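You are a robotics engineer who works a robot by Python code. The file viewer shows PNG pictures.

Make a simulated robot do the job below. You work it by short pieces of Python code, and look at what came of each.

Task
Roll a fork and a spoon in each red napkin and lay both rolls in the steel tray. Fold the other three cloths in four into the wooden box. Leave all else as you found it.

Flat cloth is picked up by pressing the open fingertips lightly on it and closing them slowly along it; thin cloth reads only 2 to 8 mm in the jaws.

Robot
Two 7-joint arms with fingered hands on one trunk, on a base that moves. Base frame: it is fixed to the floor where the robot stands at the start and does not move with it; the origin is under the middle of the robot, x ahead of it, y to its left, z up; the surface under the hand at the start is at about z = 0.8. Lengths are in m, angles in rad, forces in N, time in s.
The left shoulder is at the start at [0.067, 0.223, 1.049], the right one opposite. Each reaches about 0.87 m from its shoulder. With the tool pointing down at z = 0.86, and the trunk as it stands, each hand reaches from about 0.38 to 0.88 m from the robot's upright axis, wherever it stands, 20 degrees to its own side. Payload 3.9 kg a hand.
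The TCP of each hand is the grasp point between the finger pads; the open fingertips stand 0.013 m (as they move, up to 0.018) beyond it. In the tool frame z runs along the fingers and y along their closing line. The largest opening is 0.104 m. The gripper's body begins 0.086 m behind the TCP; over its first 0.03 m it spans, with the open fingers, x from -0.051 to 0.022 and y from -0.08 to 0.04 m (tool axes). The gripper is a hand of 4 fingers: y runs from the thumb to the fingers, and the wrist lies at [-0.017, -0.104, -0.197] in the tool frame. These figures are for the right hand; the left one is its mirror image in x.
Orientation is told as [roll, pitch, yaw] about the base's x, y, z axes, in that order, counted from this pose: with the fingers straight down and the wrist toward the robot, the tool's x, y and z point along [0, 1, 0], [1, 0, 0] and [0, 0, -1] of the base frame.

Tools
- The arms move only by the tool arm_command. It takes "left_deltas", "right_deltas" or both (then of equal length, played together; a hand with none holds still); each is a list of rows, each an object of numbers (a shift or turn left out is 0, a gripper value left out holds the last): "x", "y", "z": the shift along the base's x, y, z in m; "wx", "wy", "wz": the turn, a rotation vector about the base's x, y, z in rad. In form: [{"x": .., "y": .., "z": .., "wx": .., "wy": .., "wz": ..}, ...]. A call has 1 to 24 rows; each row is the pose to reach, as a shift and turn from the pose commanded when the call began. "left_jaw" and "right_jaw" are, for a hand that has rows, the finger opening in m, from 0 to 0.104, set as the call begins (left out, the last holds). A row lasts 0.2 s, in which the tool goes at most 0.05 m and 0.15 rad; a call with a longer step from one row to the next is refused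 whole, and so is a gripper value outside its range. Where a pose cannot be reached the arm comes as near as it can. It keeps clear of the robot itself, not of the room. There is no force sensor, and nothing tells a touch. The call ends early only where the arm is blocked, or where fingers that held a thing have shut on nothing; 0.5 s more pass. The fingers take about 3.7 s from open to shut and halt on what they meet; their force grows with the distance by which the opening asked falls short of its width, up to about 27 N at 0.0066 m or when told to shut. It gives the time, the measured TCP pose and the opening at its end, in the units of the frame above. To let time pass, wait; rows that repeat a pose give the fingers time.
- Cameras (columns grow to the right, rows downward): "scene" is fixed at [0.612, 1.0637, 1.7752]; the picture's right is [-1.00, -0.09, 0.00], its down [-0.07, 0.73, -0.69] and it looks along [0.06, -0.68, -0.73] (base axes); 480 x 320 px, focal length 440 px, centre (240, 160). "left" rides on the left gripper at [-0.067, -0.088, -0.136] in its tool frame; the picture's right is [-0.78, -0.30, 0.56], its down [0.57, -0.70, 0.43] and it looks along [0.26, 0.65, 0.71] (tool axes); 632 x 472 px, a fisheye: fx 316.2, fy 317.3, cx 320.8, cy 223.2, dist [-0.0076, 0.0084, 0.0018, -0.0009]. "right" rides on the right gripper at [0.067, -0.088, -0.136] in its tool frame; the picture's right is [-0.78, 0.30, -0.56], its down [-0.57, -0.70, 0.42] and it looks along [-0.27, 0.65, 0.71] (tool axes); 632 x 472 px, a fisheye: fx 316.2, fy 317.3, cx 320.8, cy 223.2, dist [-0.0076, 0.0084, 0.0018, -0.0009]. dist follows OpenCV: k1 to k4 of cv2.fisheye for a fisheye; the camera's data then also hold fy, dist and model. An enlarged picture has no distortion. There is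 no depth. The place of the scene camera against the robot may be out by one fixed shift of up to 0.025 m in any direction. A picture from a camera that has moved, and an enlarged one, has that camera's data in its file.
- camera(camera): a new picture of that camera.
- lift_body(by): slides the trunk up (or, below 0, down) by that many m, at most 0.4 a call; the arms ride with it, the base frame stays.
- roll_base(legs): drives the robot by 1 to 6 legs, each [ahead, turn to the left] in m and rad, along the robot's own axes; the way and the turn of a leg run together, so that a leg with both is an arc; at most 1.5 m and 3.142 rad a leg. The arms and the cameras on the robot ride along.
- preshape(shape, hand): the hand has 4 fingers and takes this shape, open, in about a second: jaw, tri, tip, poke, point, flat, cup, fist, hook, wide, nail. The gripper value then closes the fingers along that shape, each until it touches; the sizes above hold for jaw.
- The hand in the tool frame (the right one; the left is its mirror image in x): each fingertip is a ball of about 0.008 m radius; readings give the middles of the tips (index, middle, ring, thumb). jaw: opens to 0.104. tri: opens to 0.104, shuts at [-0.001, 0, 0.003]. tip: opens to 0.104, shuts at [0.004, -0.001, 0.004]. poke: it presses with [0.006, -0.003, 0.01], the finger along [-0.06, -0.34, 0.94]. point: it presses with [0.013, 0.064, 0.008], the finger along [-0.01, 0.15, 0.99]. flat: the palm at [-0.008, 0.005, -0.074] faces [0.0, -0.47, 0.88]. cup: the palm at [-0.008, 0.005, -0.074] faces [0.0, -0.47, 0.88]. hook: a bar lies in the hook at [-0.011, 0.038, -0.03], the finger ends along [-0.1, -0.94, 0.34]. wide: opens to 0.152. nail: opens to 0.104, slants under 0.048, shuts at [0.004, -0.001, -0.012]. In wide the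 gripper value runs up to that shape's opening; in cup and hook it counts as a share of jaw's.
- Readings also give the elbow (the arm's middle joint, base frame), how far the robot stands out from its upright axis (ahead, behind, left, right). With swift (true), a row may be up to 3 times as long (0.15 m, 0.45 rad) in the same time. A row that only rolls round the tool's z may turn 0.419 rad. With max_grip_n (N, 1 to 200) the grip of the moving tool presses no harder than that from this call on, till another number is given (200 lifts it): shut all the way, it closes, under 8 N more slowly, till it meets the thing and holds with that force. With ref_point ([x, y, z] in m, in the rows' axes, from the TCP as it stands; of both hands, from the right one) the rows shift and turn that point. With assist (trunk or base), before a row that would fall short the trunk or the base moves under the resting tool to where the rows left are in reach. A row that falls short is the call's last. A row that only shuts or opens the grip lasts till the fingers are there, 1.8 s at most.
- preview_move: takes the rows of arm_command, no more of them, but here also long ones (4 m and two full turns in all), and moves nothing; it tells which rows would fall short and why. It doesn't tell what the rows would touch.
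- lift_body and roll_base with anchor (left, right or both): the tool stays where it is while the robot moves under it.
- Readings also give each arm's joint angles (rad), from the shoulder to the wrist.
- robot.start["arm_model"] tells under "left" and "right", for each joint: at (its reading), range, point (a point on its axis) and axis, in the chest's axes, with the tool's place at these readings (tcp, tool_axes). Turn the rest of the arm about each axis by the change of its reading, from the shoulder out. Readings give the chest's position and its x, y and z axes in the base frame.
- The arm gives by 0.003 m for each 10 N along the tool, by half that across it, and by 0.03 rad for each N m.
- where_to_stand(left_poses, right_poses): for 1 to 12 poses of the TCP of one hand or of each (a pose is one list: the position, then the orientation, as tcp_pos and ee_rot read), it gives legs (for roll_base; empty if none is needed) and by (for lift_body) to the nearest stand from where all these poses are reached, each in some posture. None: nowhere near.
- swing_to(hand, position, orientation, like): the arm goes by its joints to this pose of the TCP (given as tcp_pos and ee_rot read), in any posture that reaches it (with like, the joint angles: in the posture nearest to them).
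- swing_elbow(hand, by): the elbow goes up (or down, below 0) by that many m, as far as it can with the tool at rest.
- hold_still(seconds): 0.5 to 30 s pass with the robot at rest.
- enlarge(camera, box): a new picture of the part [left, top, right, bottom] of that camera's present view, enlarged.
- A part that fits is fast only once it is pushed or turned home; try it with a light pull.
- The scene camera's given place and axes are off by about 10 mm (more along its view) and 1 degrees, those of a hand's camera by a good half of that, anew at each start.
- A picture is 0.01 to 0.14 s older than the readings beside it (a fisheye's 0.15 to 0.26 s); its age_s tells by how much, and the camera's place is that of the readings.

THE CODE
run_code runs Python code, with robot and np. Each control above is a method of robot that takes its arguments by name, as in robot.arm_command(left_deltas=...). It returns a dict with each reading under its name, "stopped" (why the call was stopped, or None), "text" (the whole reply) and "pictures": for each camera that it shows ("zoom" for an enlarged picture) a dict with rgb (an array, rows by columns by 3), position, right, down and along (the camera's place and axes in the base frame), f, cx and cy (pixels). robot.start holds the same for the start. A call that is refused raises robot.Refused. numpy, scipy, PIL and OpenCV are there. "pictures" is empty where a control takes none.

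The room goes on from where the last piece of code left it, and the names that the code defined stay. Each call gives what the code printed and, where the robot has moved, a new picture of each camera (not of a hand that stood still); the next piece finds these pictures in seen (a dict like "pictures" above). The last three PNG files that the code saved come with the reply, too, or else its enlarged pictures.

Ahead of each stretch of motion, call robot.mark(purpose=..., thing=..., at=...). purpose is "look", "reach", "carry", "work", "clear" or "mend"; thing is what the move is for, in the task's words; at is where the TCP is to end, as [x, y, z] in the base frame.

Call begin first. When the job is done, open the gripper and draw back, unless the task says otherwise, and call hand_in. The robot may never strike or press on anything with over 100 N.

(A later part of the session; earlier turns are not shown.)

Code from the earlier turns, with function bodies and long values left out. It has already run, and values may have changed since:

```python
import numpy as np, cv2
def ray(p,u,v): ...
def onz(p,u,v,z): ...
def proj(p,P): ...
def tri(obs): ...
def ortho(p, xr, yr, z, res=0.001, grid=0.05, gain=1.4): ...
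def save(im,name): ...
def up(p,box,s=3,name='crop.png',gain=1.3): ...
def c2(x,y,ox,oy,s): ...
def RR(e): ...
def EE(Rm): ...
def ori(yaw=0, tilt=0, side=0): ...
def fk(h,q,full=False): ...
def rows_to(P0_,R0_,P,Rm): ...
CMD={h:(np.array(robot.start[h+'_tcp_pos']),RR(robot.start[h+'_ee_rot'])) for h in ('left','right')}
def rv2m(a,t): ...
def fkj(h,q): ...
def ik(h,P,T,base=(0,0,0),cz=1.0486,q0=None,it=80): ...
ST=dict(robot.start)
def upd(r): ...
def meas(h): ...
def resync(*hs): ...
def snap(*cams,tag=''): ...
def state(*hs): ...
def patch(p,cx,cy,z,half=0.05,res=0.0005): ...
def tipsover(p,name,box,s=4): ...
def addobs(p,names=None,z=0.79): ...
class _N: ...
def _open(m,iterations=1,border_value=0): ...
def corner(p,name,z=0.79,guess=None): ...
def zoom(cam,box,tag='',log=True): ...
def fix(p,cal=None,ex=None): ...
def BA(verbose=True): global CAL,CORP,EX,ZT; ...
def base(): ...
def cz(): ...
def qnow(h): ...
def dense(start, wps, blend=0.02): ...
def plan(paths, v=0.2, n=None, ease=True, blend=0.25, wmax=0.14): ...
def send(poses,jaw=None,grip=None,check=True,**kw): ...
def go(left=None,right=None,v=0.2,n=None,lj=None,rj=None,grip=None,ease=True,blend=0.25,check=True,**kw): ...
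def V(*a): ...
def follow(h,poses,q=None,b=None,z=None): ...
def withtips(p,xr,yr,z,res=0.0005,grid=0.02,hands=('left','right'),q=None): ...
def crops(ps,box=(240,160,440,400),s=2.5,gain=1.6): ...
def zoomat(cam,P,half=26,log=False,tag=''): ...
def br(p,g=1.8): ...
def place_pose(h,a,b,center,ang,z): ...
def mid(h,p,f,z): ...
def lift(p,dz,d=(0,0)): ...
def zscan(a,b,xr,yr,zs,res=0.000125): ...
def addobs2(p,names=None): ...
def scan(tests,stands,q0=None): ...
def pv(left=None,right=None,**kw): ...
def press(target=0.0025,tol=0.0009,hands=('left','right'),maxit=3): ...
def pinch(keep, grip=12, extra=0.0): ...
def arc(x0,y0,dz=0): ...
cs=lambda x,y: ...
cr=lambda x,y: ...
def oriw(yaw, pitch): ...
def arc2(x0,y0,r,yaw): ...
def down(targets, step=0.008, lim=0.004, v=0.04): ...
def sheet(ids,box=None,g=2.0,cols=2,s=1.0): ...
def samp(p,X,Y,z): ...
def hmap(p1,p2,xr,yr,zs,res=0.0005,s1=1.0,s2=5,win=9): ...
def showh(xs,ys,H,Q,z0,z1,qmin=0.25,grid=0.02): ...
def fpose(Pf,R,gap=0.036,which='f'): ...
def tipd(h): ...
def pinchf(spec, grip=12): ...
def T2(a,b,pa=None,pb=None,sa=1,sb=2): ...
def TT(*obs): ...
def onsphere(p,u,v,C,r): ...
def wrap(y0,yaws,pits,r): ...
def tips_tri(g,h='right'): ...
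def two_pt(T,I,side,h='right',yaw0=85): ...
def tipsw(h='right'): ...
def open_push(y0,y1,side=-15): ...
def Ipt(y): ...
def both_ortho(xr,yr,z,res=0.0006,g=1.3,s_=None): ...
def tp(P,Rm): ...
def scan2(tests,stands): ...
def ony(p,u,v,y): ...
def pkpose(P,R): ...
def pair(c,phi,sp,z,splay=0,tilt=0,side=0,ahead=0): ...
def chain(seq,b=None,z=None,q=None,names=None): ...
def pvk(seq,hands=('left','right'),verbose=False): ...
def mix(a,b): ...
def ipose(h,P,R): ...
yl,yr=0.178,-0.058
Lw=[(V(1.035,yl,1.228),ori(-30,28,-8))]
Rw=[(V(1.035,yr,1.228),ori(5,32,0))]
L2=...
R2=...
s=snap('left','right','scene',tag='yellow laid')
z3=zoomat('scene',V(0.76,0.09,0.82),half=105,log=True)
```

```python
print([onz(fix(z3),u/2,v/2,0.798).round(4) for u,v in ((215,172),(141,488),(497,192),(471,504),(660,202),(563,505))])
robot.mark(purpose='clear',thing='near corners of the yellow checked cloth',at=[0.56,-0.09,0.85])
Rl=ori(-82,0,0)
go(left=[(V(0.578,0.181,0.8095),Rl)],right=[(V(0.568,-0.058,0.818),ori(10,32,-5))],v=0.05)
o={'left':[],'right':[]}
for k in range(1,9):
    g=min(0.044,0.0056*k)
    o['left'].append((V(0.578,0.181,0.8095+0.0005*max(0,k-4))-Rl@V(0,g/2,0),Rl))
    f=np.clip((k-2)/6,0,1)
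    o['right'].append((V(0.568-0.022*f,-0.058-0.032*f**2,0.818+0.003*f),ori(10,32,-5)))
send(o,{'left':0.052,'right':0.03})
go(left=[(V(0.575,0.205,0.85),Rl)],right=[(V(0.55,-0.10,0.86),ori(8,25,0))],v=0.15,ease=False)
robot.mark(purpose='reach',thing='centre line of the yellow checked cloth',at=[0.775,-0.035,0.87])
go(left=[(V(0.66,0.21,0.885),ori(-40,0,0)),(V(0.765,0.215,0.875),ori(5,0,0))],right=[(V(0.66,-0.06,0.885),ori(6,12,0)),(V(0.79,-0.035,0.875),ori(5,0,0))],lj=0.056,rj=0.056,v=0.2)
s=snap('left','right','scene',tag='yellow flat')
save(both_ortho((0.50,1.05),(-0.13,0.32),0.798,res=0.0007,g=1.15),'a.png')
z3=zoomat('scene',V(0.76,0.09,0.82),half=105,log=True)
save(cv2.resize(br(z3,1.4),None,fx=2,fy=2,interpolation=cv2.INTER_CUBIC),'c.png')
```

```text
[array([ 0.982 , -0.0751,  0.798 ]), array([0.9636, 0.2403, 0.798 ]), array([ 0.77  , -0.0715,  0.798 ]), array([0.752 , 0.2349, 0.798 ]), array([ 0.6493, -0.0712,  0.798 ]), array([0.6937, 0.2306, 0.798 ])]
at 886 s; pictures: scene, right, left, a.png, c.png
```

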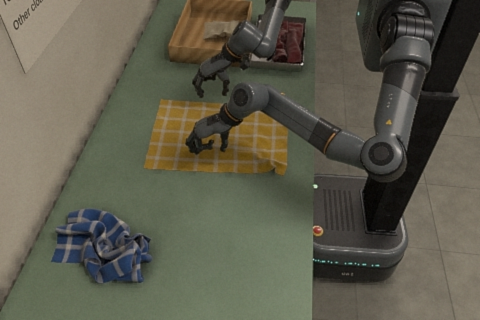

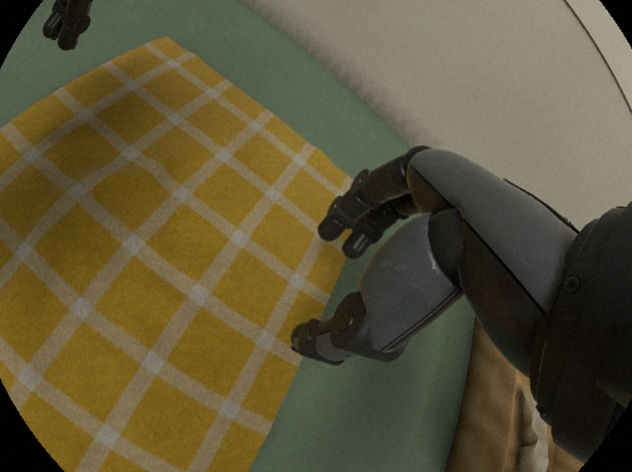

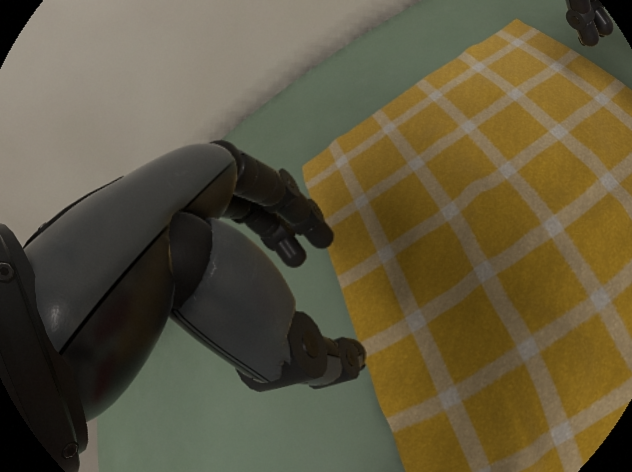

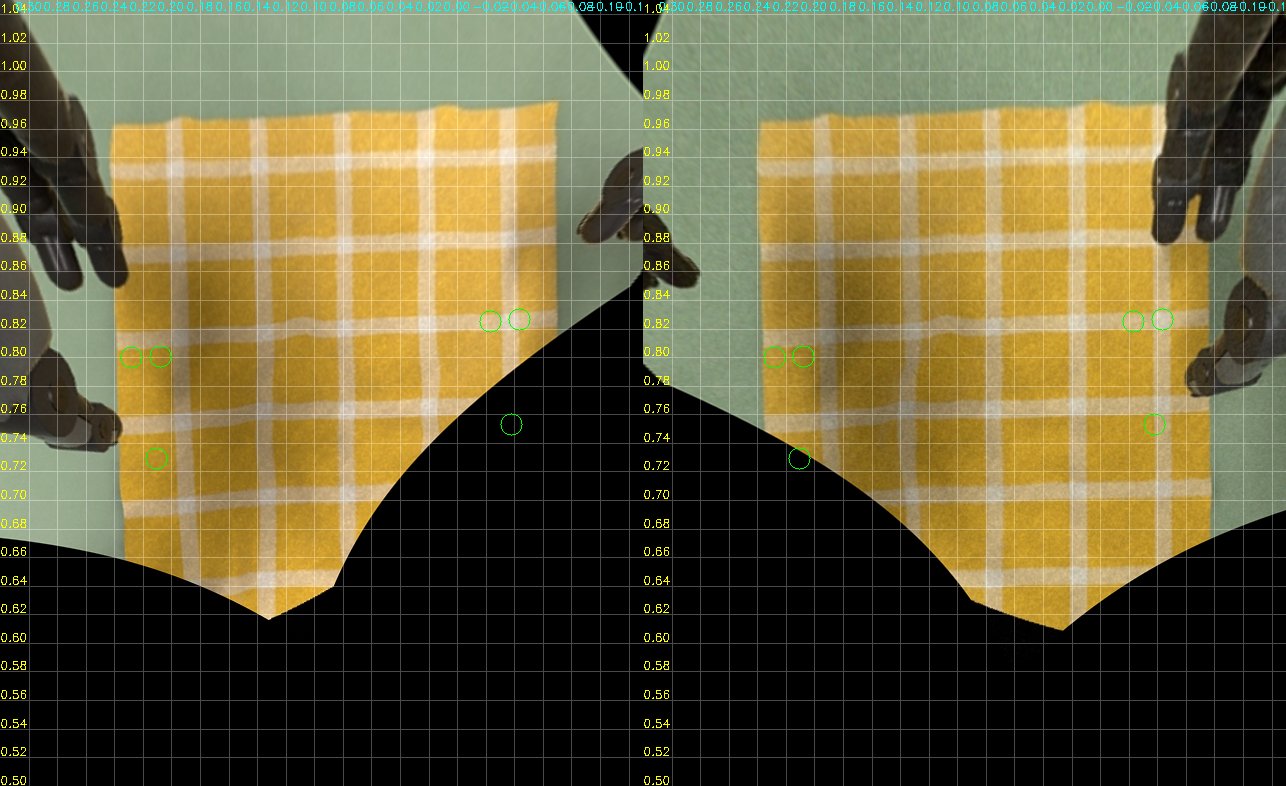

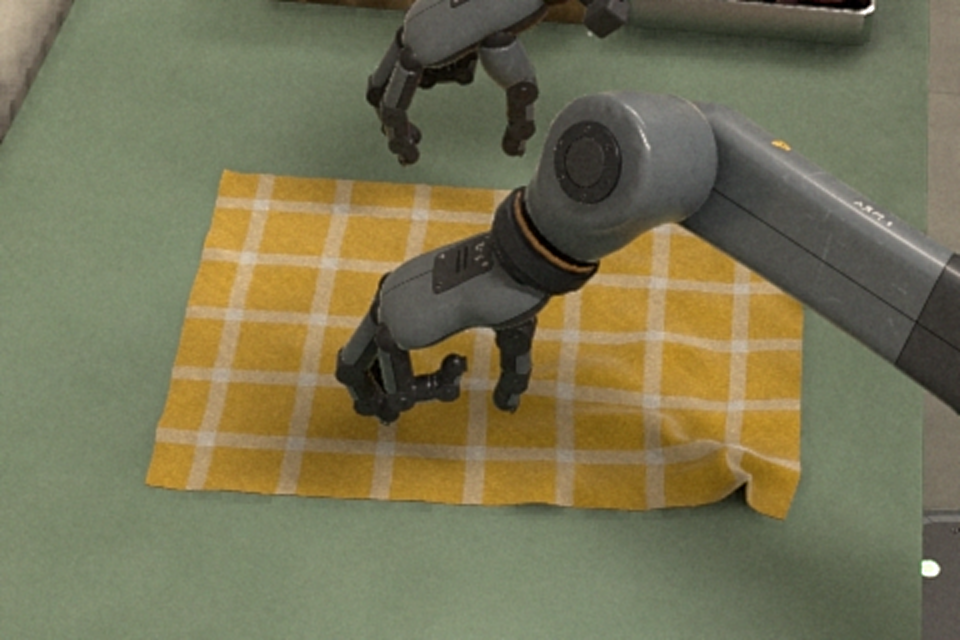

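```python
pts={n_:onz(fix(z3),u/2,v/2,0.798).round(4) for n_,(u,v) in dict(near=(801,404),last=(737,402),mid=(478,385),first=(213,374),far=(168,372)).items()};print(pts)
off=(pts['near'][0]+pts['far'][0])/2-pts['mid'][0];print(off)
cl=V(0.7535+off,0.207,0);cr=V(0.7665+off,-0.045,0);R3=ori(3,0,0)
robot.mark(purpose='reach',thing='centre line of the yellow checked cloth',at=[float(cr[0]),-0.045,0.81])
go(left=[(cl+V(0,0,0.83),R3),(cl+V(0,0,0.807),R3)],right=[(cr+V(0,0,0.83),R3),(cr+V(0,0,0.809),R3)],v=[0.12,0.05])
press()
robot.mark(purpose='work',thing='fold the yellow checked cloth in half',at=[float(cr[0]),-0.045,0.86])
pinch({'left':0,'right':0},grip=10)
zl=zoomat('left',meas('left')[0],half=90,log=True);zr=zoomat('right',meas('right')[0],half=90,log=True)
save(np.hstack([br(zl,1.6),br(zr,1.7)]),'a.png')
z3=zoomat('scene',V(0.76,0.2,0.82),half=40,log=True)
save(cv2.resize(br(z3,1.4),None,fx=1.5,fy=1.5,interpolation=cv2.INTER_CUBIC),'c.png')
```

```text
{'near': array([0.5437, 0.1272, 0.798 ]), 'last': array([0.5863, 0.1292, 0.798 ]), 'mid': array([0.7602, 0.129 , 0.798 ]), 'first': array([0.9392, 0.1347, 0.798 ]), 'far': array([0.9698, 0.1356, 0.798 ])}
-0.003449999999999953
press {'left': (np.float64(0.8095), np.float64(0.0025)), 'right': (np.float64(0.8115), np.float64(0.0025))}
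left index-thumb 0.0096 middle-thumb 0.0115 gap 0.0 pos [0.7499, 0.2055, 0.8103]
right index-thumb 0.0096 middle-thumb 0.0053 gap 0.0 pos [0.7623, -0.0452, 0.8119]
at 892 s; pictures: scene, right, left, a.png, c.png
```

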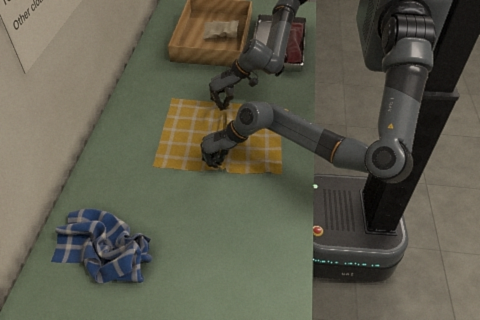

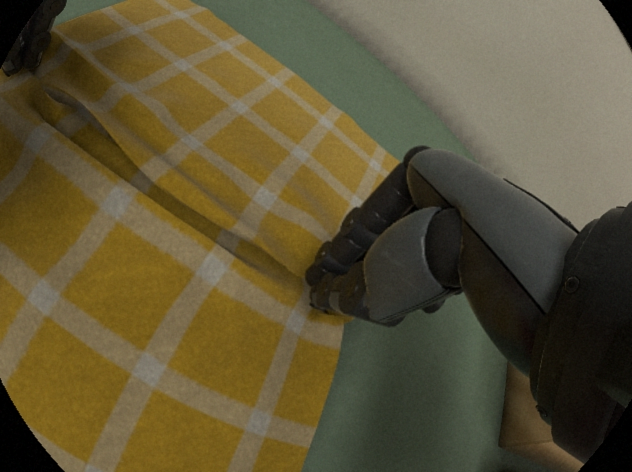

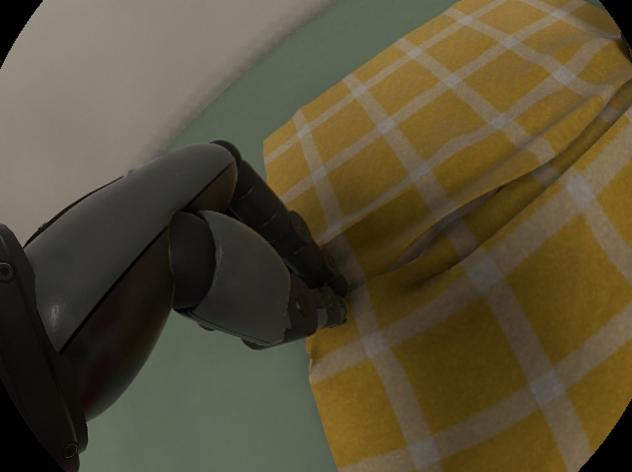

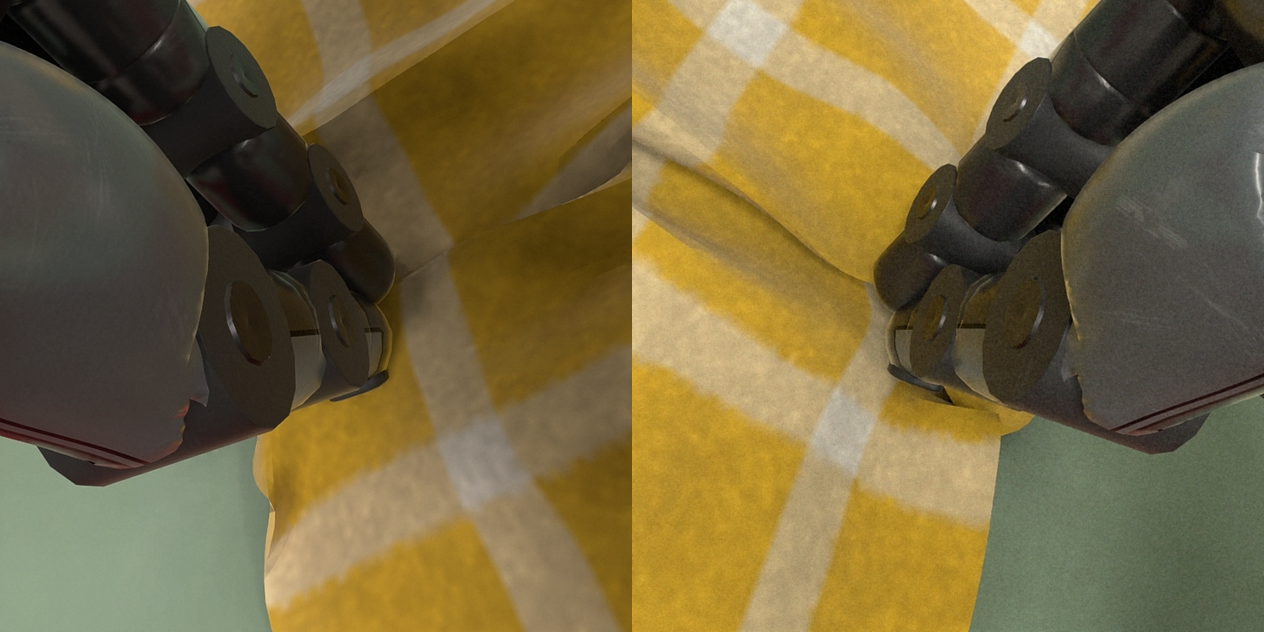

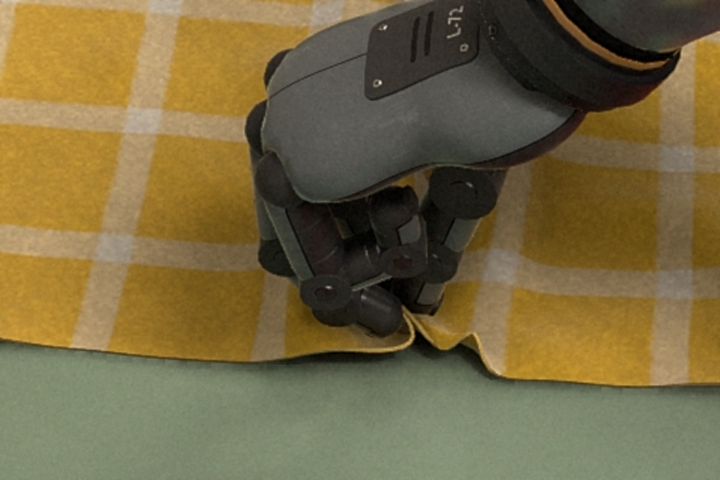

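```python
robot.mark(purpose='mend',thing='centre line of the yellow checked cloth (ridge flopped)',at=[float(cr[0]),-0.05,0.83])
go(left=[(cl+V(0,0.002,0.822),R3),(cl+V(0,0.006,0.832),R3)],right=[(cr+V(0,-0.002,0.824),R3),(cr+V(0,-0.006,0.834),R3)],n=8,lj=0.046,rj=0.046)
state('left','right')
s=snap('left','right',tag='yellow ridge')
zl=zoomat('left',V(0.75,0.19,0.805),half=110,log=True);zr=zoomat('right',V(0.763,-0.03,0.805),half=110,log=True)
save(np.hstack([br(zl,1.6),br(zr,1.7)]),'a.png')
z3=zoomat('scene',V(0.755,0.22,0.81),half=30,log=True)
save(cv2.resize(br(z3,1.4),None,fx=2,fy=2,interpolation=cv2.INTER_CUBIC),'c.png')
save(both_ortho((0.64,0.88),(-0.11,0.27),0.798,res=0.0005,g=1.15),'b.png')
```

```text
t 894.3 stopped None base [0.2308, -0.0775, 0.007] chest z 1.2114
left pos [0.75, 0.2118, 0.8327] err [-0.     -0.0012  0.0007] rot [0.003, 0.0, 0.056] gap 0.0468 q [0.023, 0.984, -0.48, 2.068, 0.365, -1.058, 0.871] elb [0.331, 0.375, 1.04]
   tips [[-0.0101, 0.0305, 0.0045], [0.0112, 0.0314, 0.003], [0.0299, -0.0071, -0.0539], [-0.0002, -0.032, 0.003]]
right pos [0.7629, -0.0513, 0.8339] err [-0.0001 -0.0003 -0.0001] rot [0.0, -0.002, 0.053] gap 0.0456 q [0.887, 0.576, -1.377, 1.829, 0.311, -1.335, 1.529] elb [0.5438, -0.4021, 1.0651]
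   tips [[0.0102, 0.0311, 0.004], [-0.0112, 0.0297, 0.0034], [-0.0302, -0.0075, -0.0549], [0.0, -0.0312, 0.0026]]
at 894 s; pictures: scene, right, left, a.png, c.png, b.png
```

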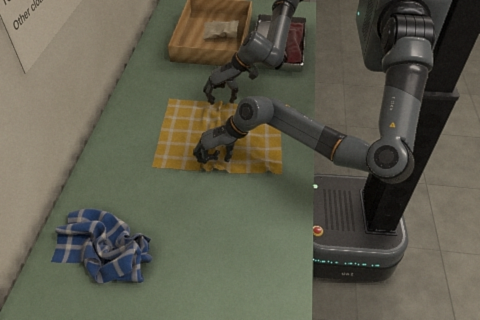

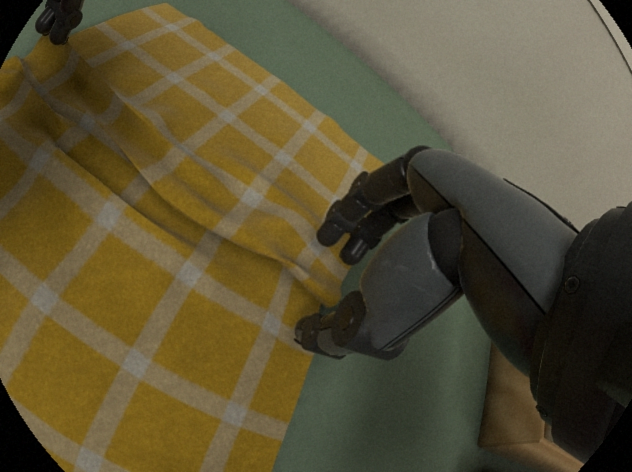

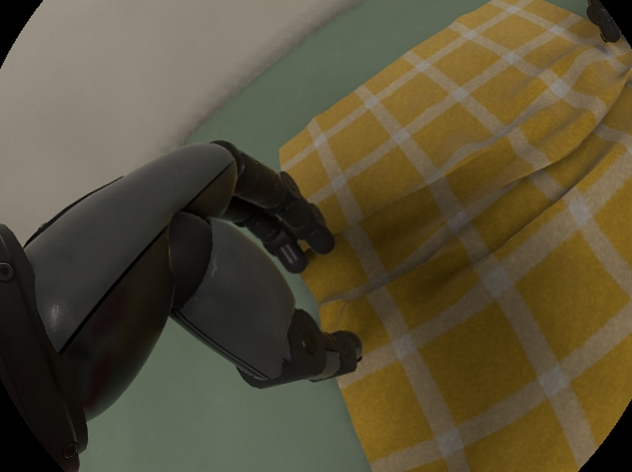

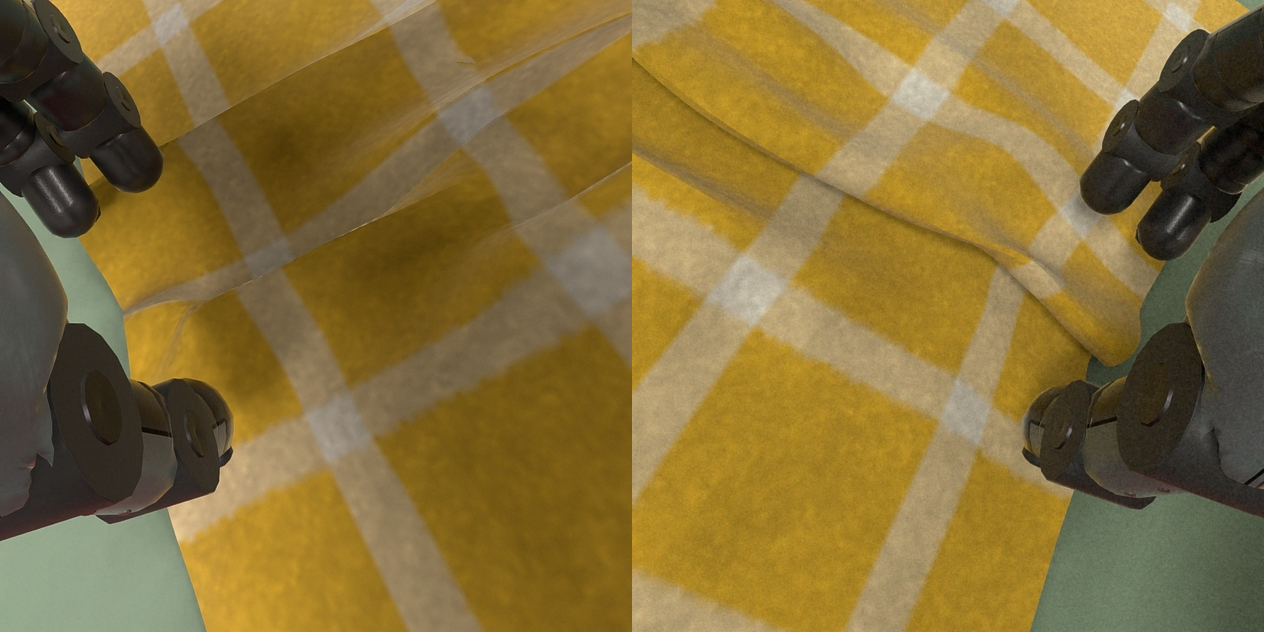

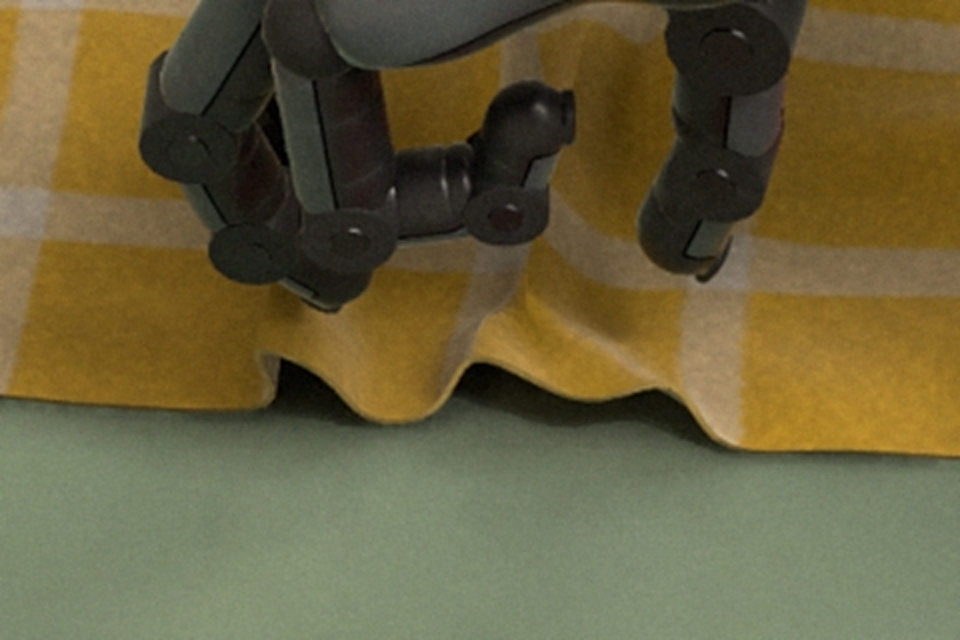

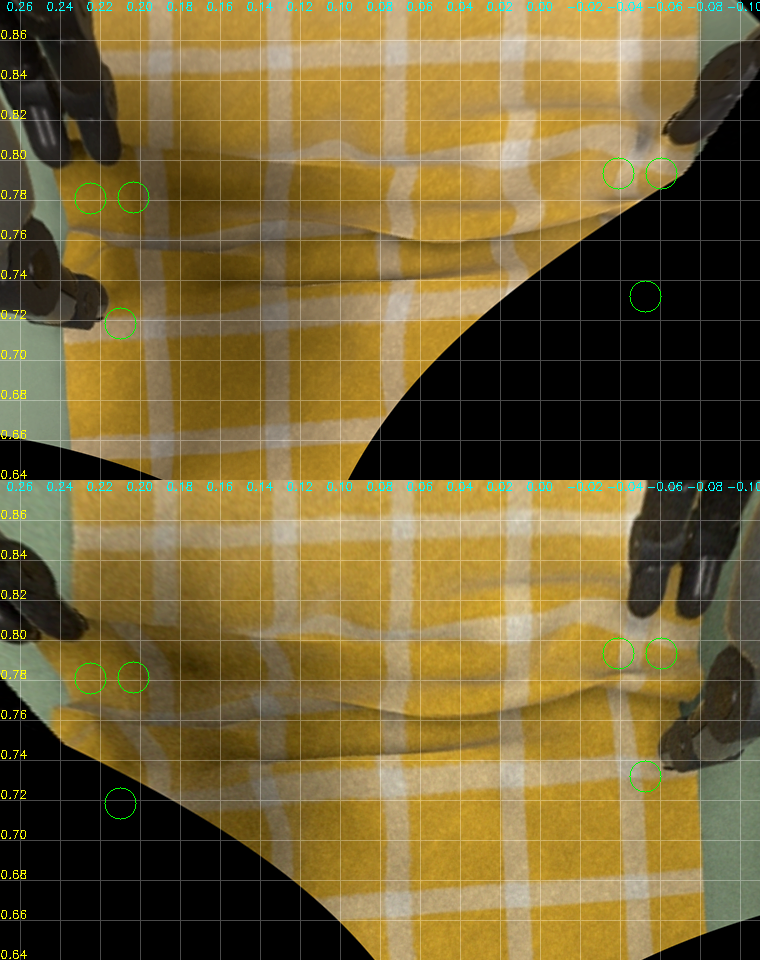

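```python
cl=V(0.753,0.211,0);cr=V(0.769,-0.050,0)
go(left=[(cl+V(0,0,0.807),R3)],right=[(cr+V(0,0,0.809),R3)],v=0.05)
press(0.003)
print(tipsw('left'),tipsw('right'))
def slowclose(hands,grip=7,rows=12,rise=0.0,inward=0.0):
    o={}
    for h in hands:
        P,R=CMD[h];x=R[:,0].copy()*(1 if h=='right' else -1);x[2]=0
        o[h]=[(P+(V(0,0,rise)+inward*x)*np.clip((k/rows-0.45)/0.45,0,1),R) for k in range(1,rows+1)]
    send(o,{h:0 for h in hands},grip)
    for h in hands: print(h,tipd(h),'gap',ST[h+'_finger_gap'],meas(h)[0].round(4))
slowclose(('left','right'),rows=14,inward=0.003)
zl=zoomat('left',meas('left')[0],half=90,log=True);zr=zoomat('right',meas('right')[0],half=90,log=True)
save(np.hstack([br(zl,1.6),br(zr,1.7)]),'a.png')
z3=zoomat('scene',V(0.755,0.22,0.81),half=30,log=True)
save(cv2.resize(br(z3,1.4),None,fx=2,fy=2,interpolation=cv2.INTER_CUBIC),'c.png')
```

```text
press {'left': (np.float64(0.8095), np.float64(0.0025)), 'right': (np.float64(0.8116), np.float64(0.0026))}
{'index': array([0.784 , 0.2017, 0.8049]), 'middle': array([0.7837, 0.2231, 0.8066]), 'ring': array([0.7443, 0.2393, 0.8635]), 'thumb': array([0.7211, 0.2081, 0.8065])} {'index': array([ 0.7991, -0.0388,  0.8078]), 'middle': array([ 0.7989, -0.0602,  0.8083]), 'ring': array([ 0.7624, -0.0812,  0.8665]), 'thumb': array([ 0.7375, -0.0523,  0.8088])}
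left (np.float64(0.0156), np.float64(0.0156)) gap 0.0 [0.753  0.2079 0.8102]
right (np.float64(0.0165), np.float64(0.0167)) gap 0.0 [ 0.7683 -0.0482  0.8128]
at 901 s; pictures: scene, right, left, a.png, c.png
```

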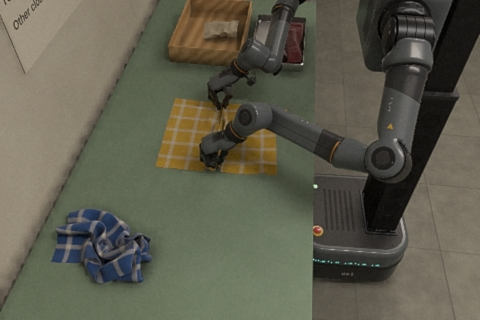

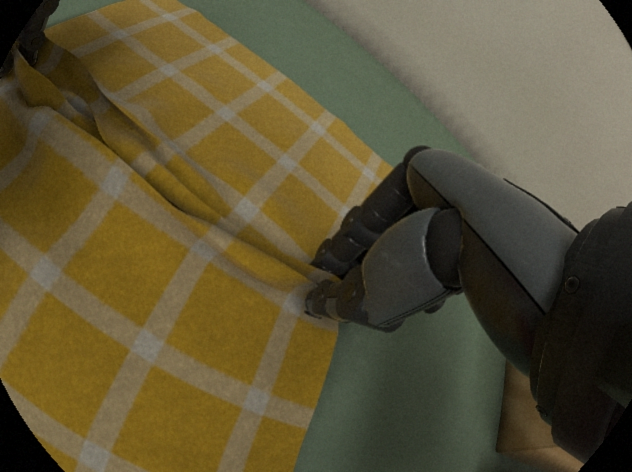

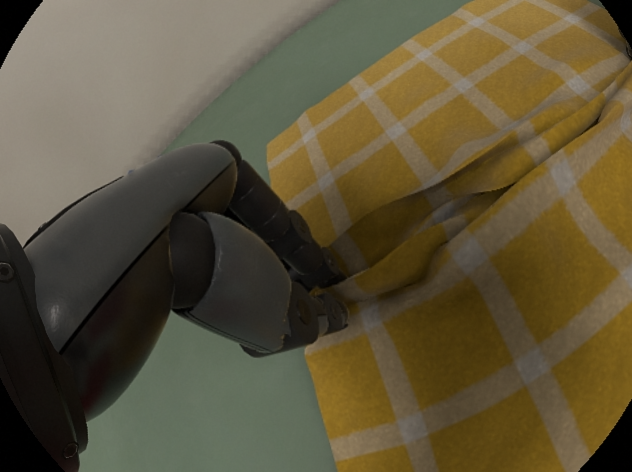

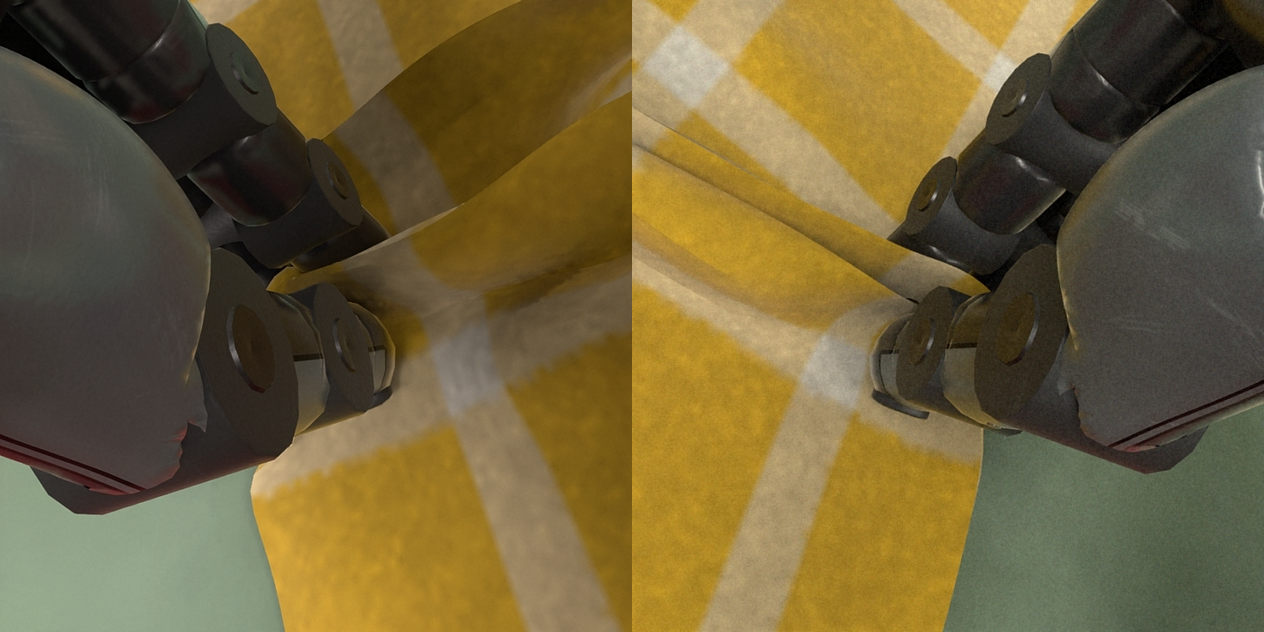

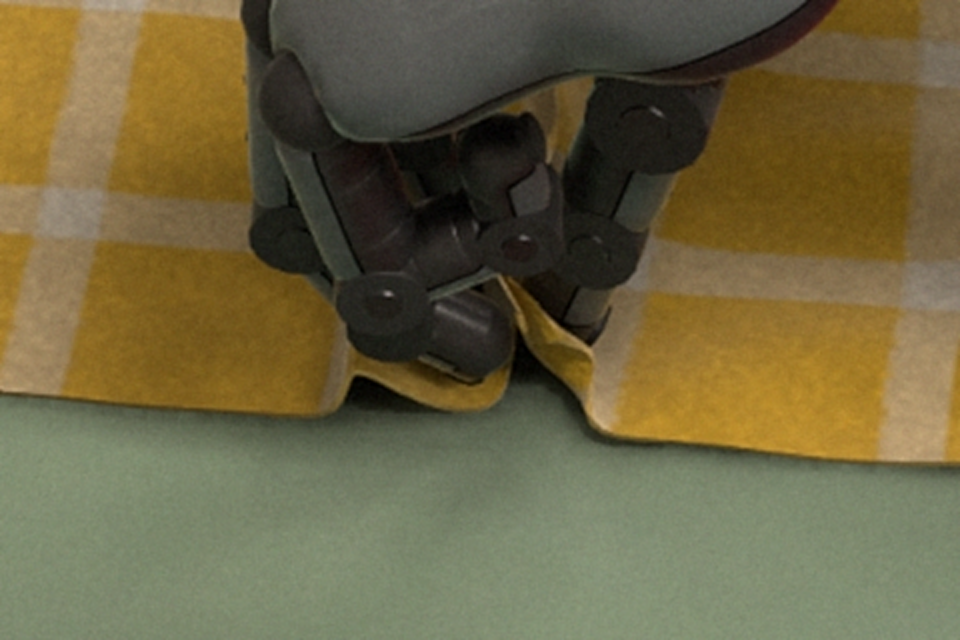

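```python
Pl,Pr=CMD['left'][0],CMD['right'][0];sp=np.linalg.norm((Pl-Pr)[:2]);c0=(Pl+Pr)/2;print(sp,c0)
c1=(0.765,0.035);p1=42
S=[pair(c0,3.5,sp,0.86,0,0),pair(c0+V(0.02,0,0),8,sp,1.0,0,8),pair((0.82,0.10),22,sp,1.045,0,18),pair(c1,p1,sp,1.04,0,22,ahead=0.15)]
S2=[pair(c1,p1,sp,0.985,0,24,ahead=0.095),pair(c1,p1,sp,0.885,0,28,ahead=-0.01),pair(c1,p1,sp,0.835,0,32,ahead=-0.07),pair(c1,p1,sp,0.821,0,34,ahead=-0.10)]
def gop(seq,**kw): return go(left=[p['left'] for p in seq],right=[p['right'] for p in seq],**kw)
print(pvk(S+S2))
robot.mark(purpose='work',thing='fold the yellow checked cloth in half',at=[float(x) for x in S2[-1]['right'][0].round(3)])
gop(S[:1],v=0.08,grip=11,lj=0,rj=0)
print(tipd('left'),tipd('right'))
zl=zoomat('left',meas('left')[0],half=120,log=True);zr=zoomat('right',meas('right')[0],half=120,log=True)
save(np.hstack([br(zl,1.6),br(zr,1.7)]),'a.png')
```

```text
0.2554902029306604 [0.761  0.0805 0.808 ]
every row is in reach
(np.float64(0.0156), np.float64(0.0148)) (np.float64(0.018), np.float64(0.0182))
at 903 s; pictures: scene, right, left, a.png
```

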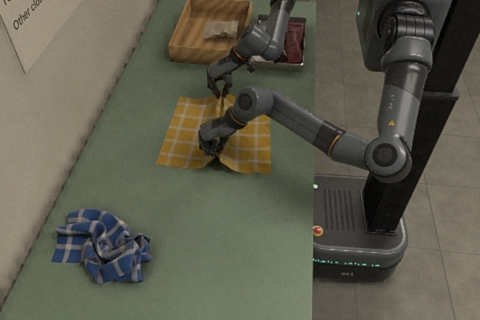

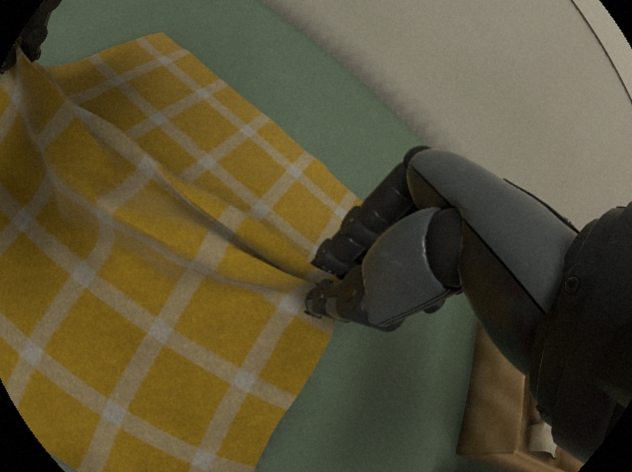

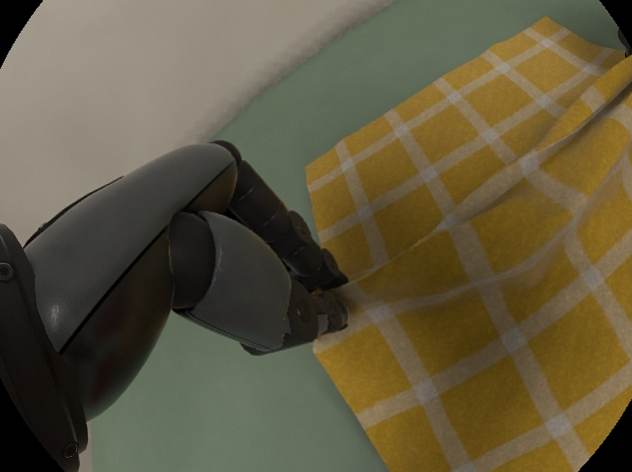

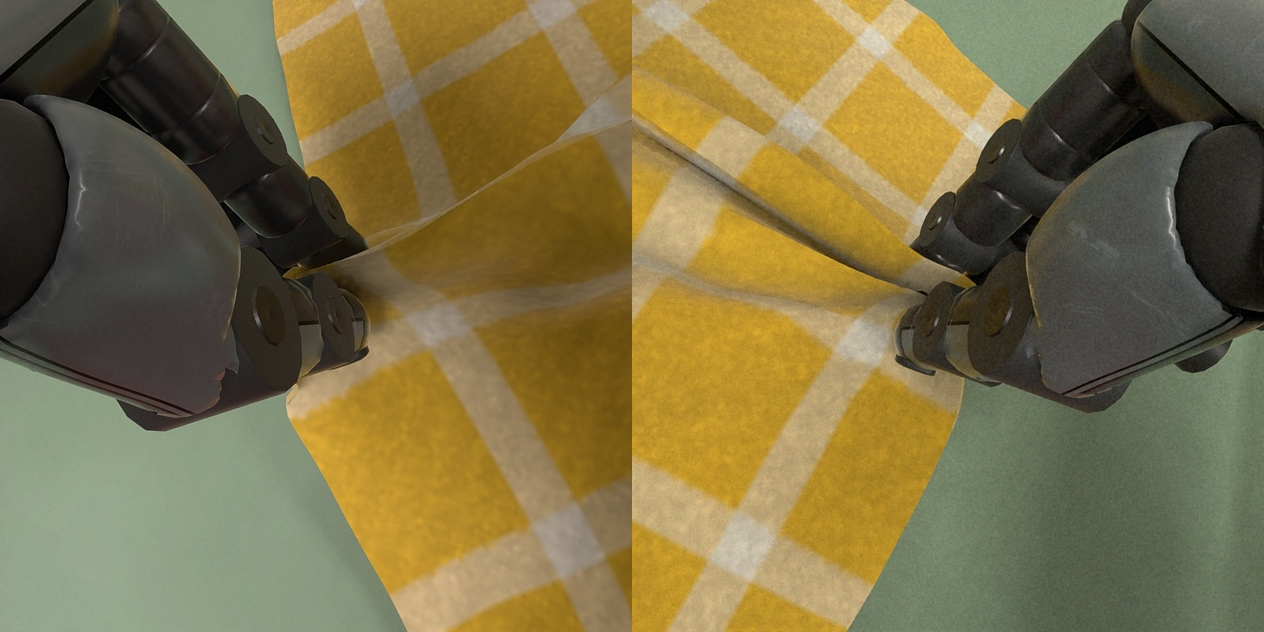

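```python
gop(S[1:],v=[0.15,0.14,0.12])
print(tipd('left'),tipd('right'))
s=snap('left','right','scene',tag='yellow half hang')
save(np.hstack([br(s['left'],1.5),br(s['right'],1.5)]),'a.png')
z3=zoomat('scene',V(0.87,0.13,0.92),half=85,log=True)
save(cv2.resize(br(z3,1.4),None,fx=2,fy=2,interpolation=cv2.INTER_CUBIC),'c.png')
```

```text
(np.float64(0.0156), np.float64(0.0148)) (np.float64(0.0186), np.float64(0.0182))
at 907 s; pictures: scene, right, left, a.png, c.png
```

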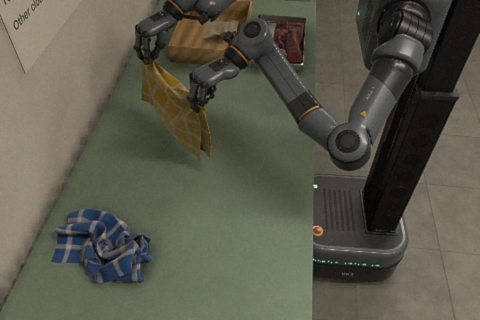

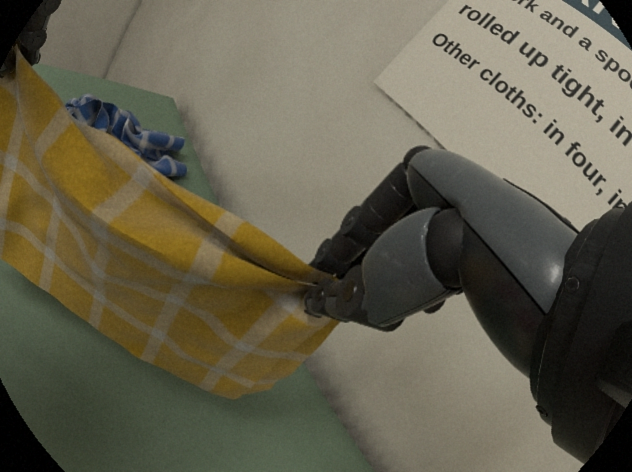

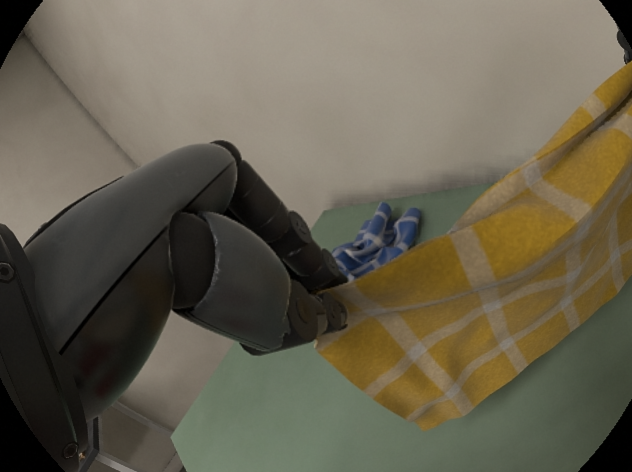

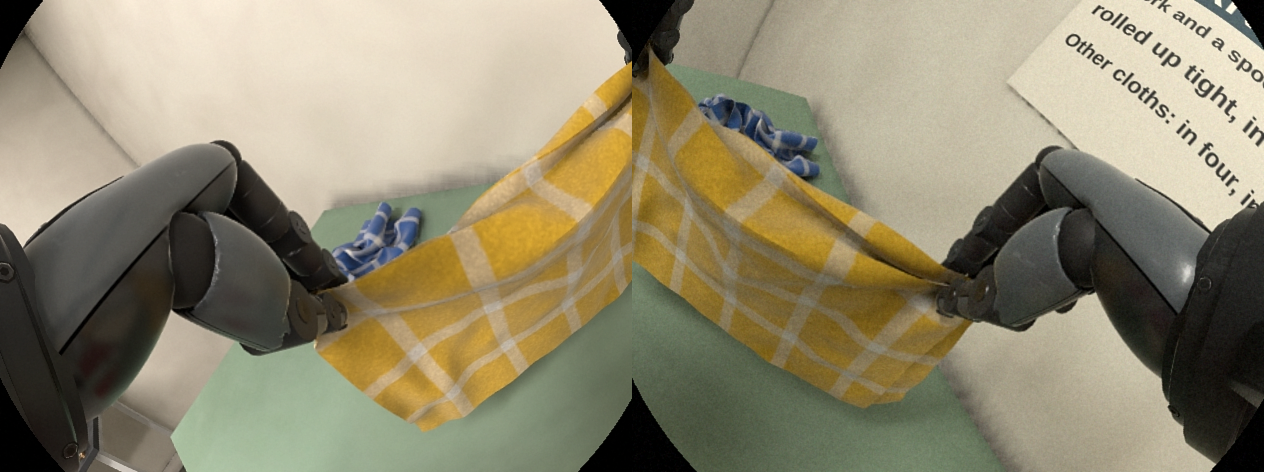

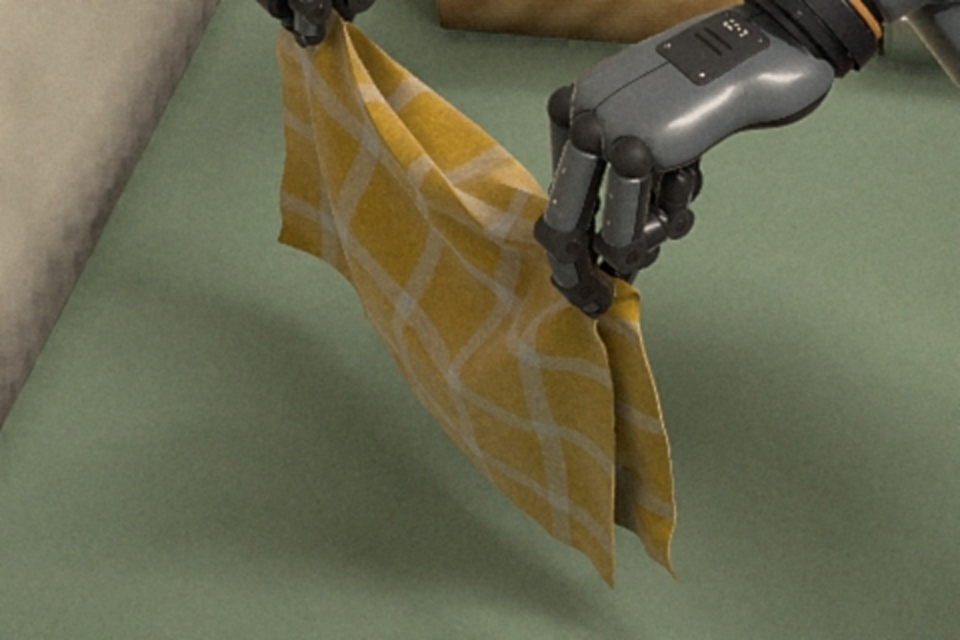

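```python
sp2=sp+0.004
S2=[pair(c1,p1,sp2,0.975,0,24,ahead=0.095),pair(c1,p1,sp2,0.88,0,28,ahead=-0.01),pair(c1,p1,sp2,0.835,0,32,ahead=-0.065),pair(c1,p1,sp2,0.821,0,34,ahead=-0.095)]
gop(S2,v=[0.12,0.12,0.12,0.07])
print(tipd('left'),tipd('right'));state('left','right')
s=snap('left','right','scene',tag='yellow half laid')
save(np.hstack([br(s['left'],1.5),br(s['right'],1.5)]),'a.png')
z3=zoomat('scene',V(0.765,0.04,0.82),half=85,log=True)
save(cv2.resize(br(z3,1.4),None,fx=2,fy=2,interpolation=cv2.INTER_CUBIC),'c.png')
```

```text
(np.float64(0.0156), np.float64(0.0148)) (np.float64(0.0186), np.float64(0.0182))
t 912.3 stopped None base [0.2309, -0.0775, 0.007] chest z 1.2108
left pos [0.6074, 0.067, 0.8217] err [-0.0002 -0.0009  0.0007] rot [0.0, -0.59, 0.735] gap 0.0 q [-0.162, 0.419, -1.077, 1.902, -1.15, -1.745, 1.754] elb [0.2629, 0.235, 0.9381]
   tips [[-0.0068, 0.0038, 0.0042], [0.0108, 0.003, 0.0039], [0.0295, -0.0033, -0.0646], [0.0012, -0.0118, 0.0036]]
right pos [0.7809, -0.1256, 0.8214] err [-0.0003 -0.0006  0.0004] rot [0.003, -0.592, 0.733] gap 0.0 q [0.185, 0.731, -0.859, 1.765, -0.166, -0.134, 0.817] elb [0.3761, -0.4779, 0.9889]
   tips [[0.0069, 0.0041, 0.0039], [-0.0106, 0.0037, 0.005], [-0.0311, -0.0036, -0.0645], [0.0, -0.0145, 0.0043]]
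at 912 s; pictures: scene, right, left, a.png, c.png
```

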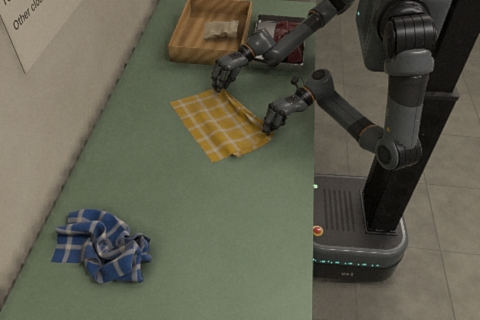

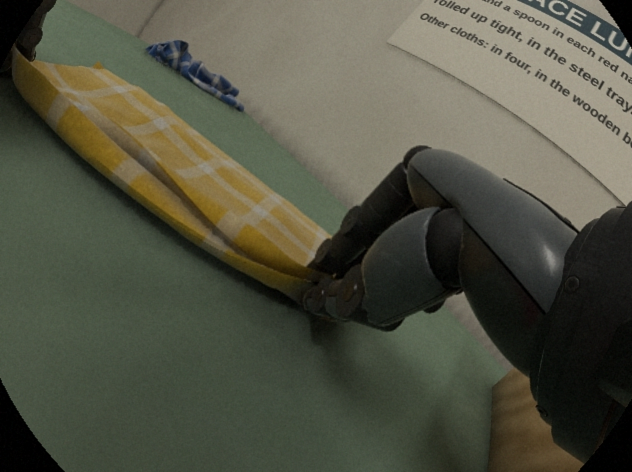

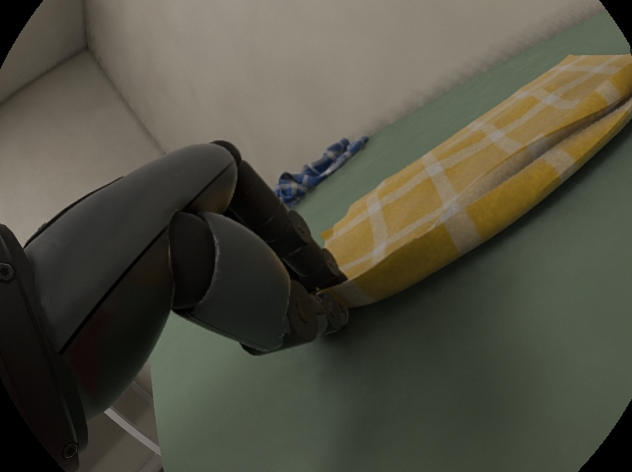

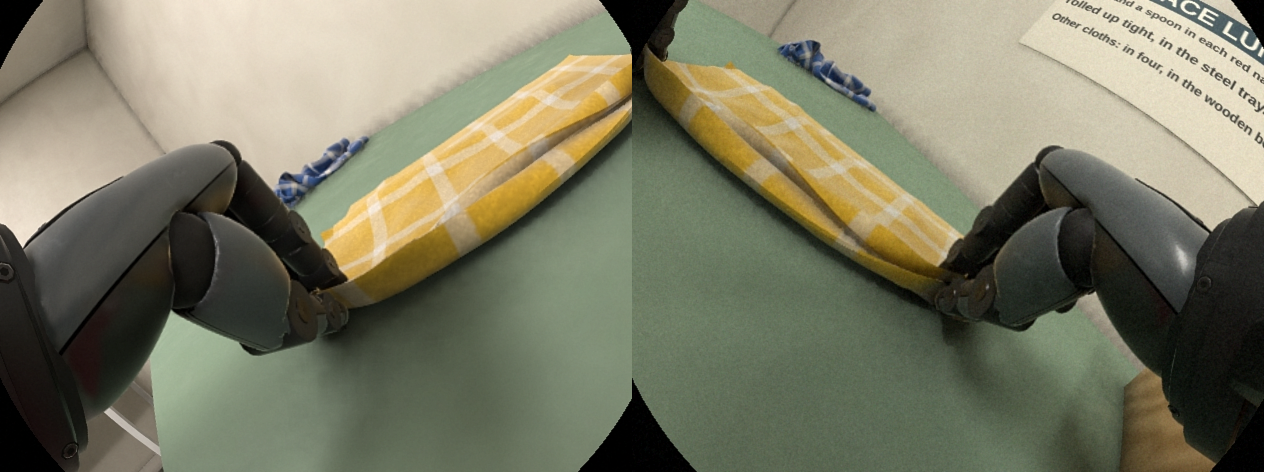

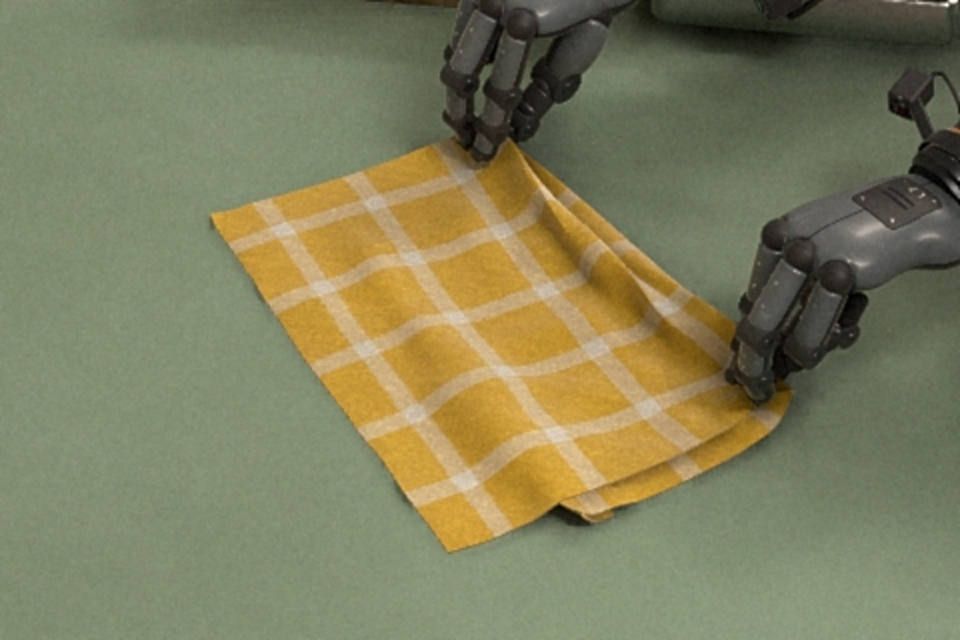

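```python
d1=V(np.cos(np.radians(p1)),np.sin(np.radians(p1)),0);l1=V(-d1[1],d1[0],0);C1=V(*c1,0)
def sl_(X): return np.round([(X-C1)@d1,(X-C1)@l1],3)
for n_,(u,v) in dict(TLc=(449,552),TRc=(211,214),t1=(502,532),t2=(592,487),t3=(690,443),b_a=(768,420),b_b=(688,476),b_c=(600,514),fold=(590,521),f2=(560,506)).items(): print(n_,sl_(onz(fix(z3),u/2,v/2,0.80)))
z4=zoomat('scene',onz(fix(z3),590/2,505/2,0.80),half=24,log=True)
zr=zoom('right',[60,30,160,130]);zl=zoom('left',[295,185,375,265])
save(np.hstack([cv2.resize(br(z4,1.5),(948,632),interpolation=cv2.INTER_CUBIC),br(zr,1.9)]),'a.png');save(br(zl,1.7),'b.png')
```

```text
TLc [0.109 0.122]
TRc [ 0.065 -0.191]
t1 [0.078 0.127]
t2 [0.02  0.129]
t3 [-0.044  0.135]
b_a [-0.09   0.147]
b_b [-0.027  0.154]
b_c [0.028 0.148]
fold [0.036 0.149]
f2 [0.042 0.13 ]
at 912 s; pictures: a.png, b.png
```

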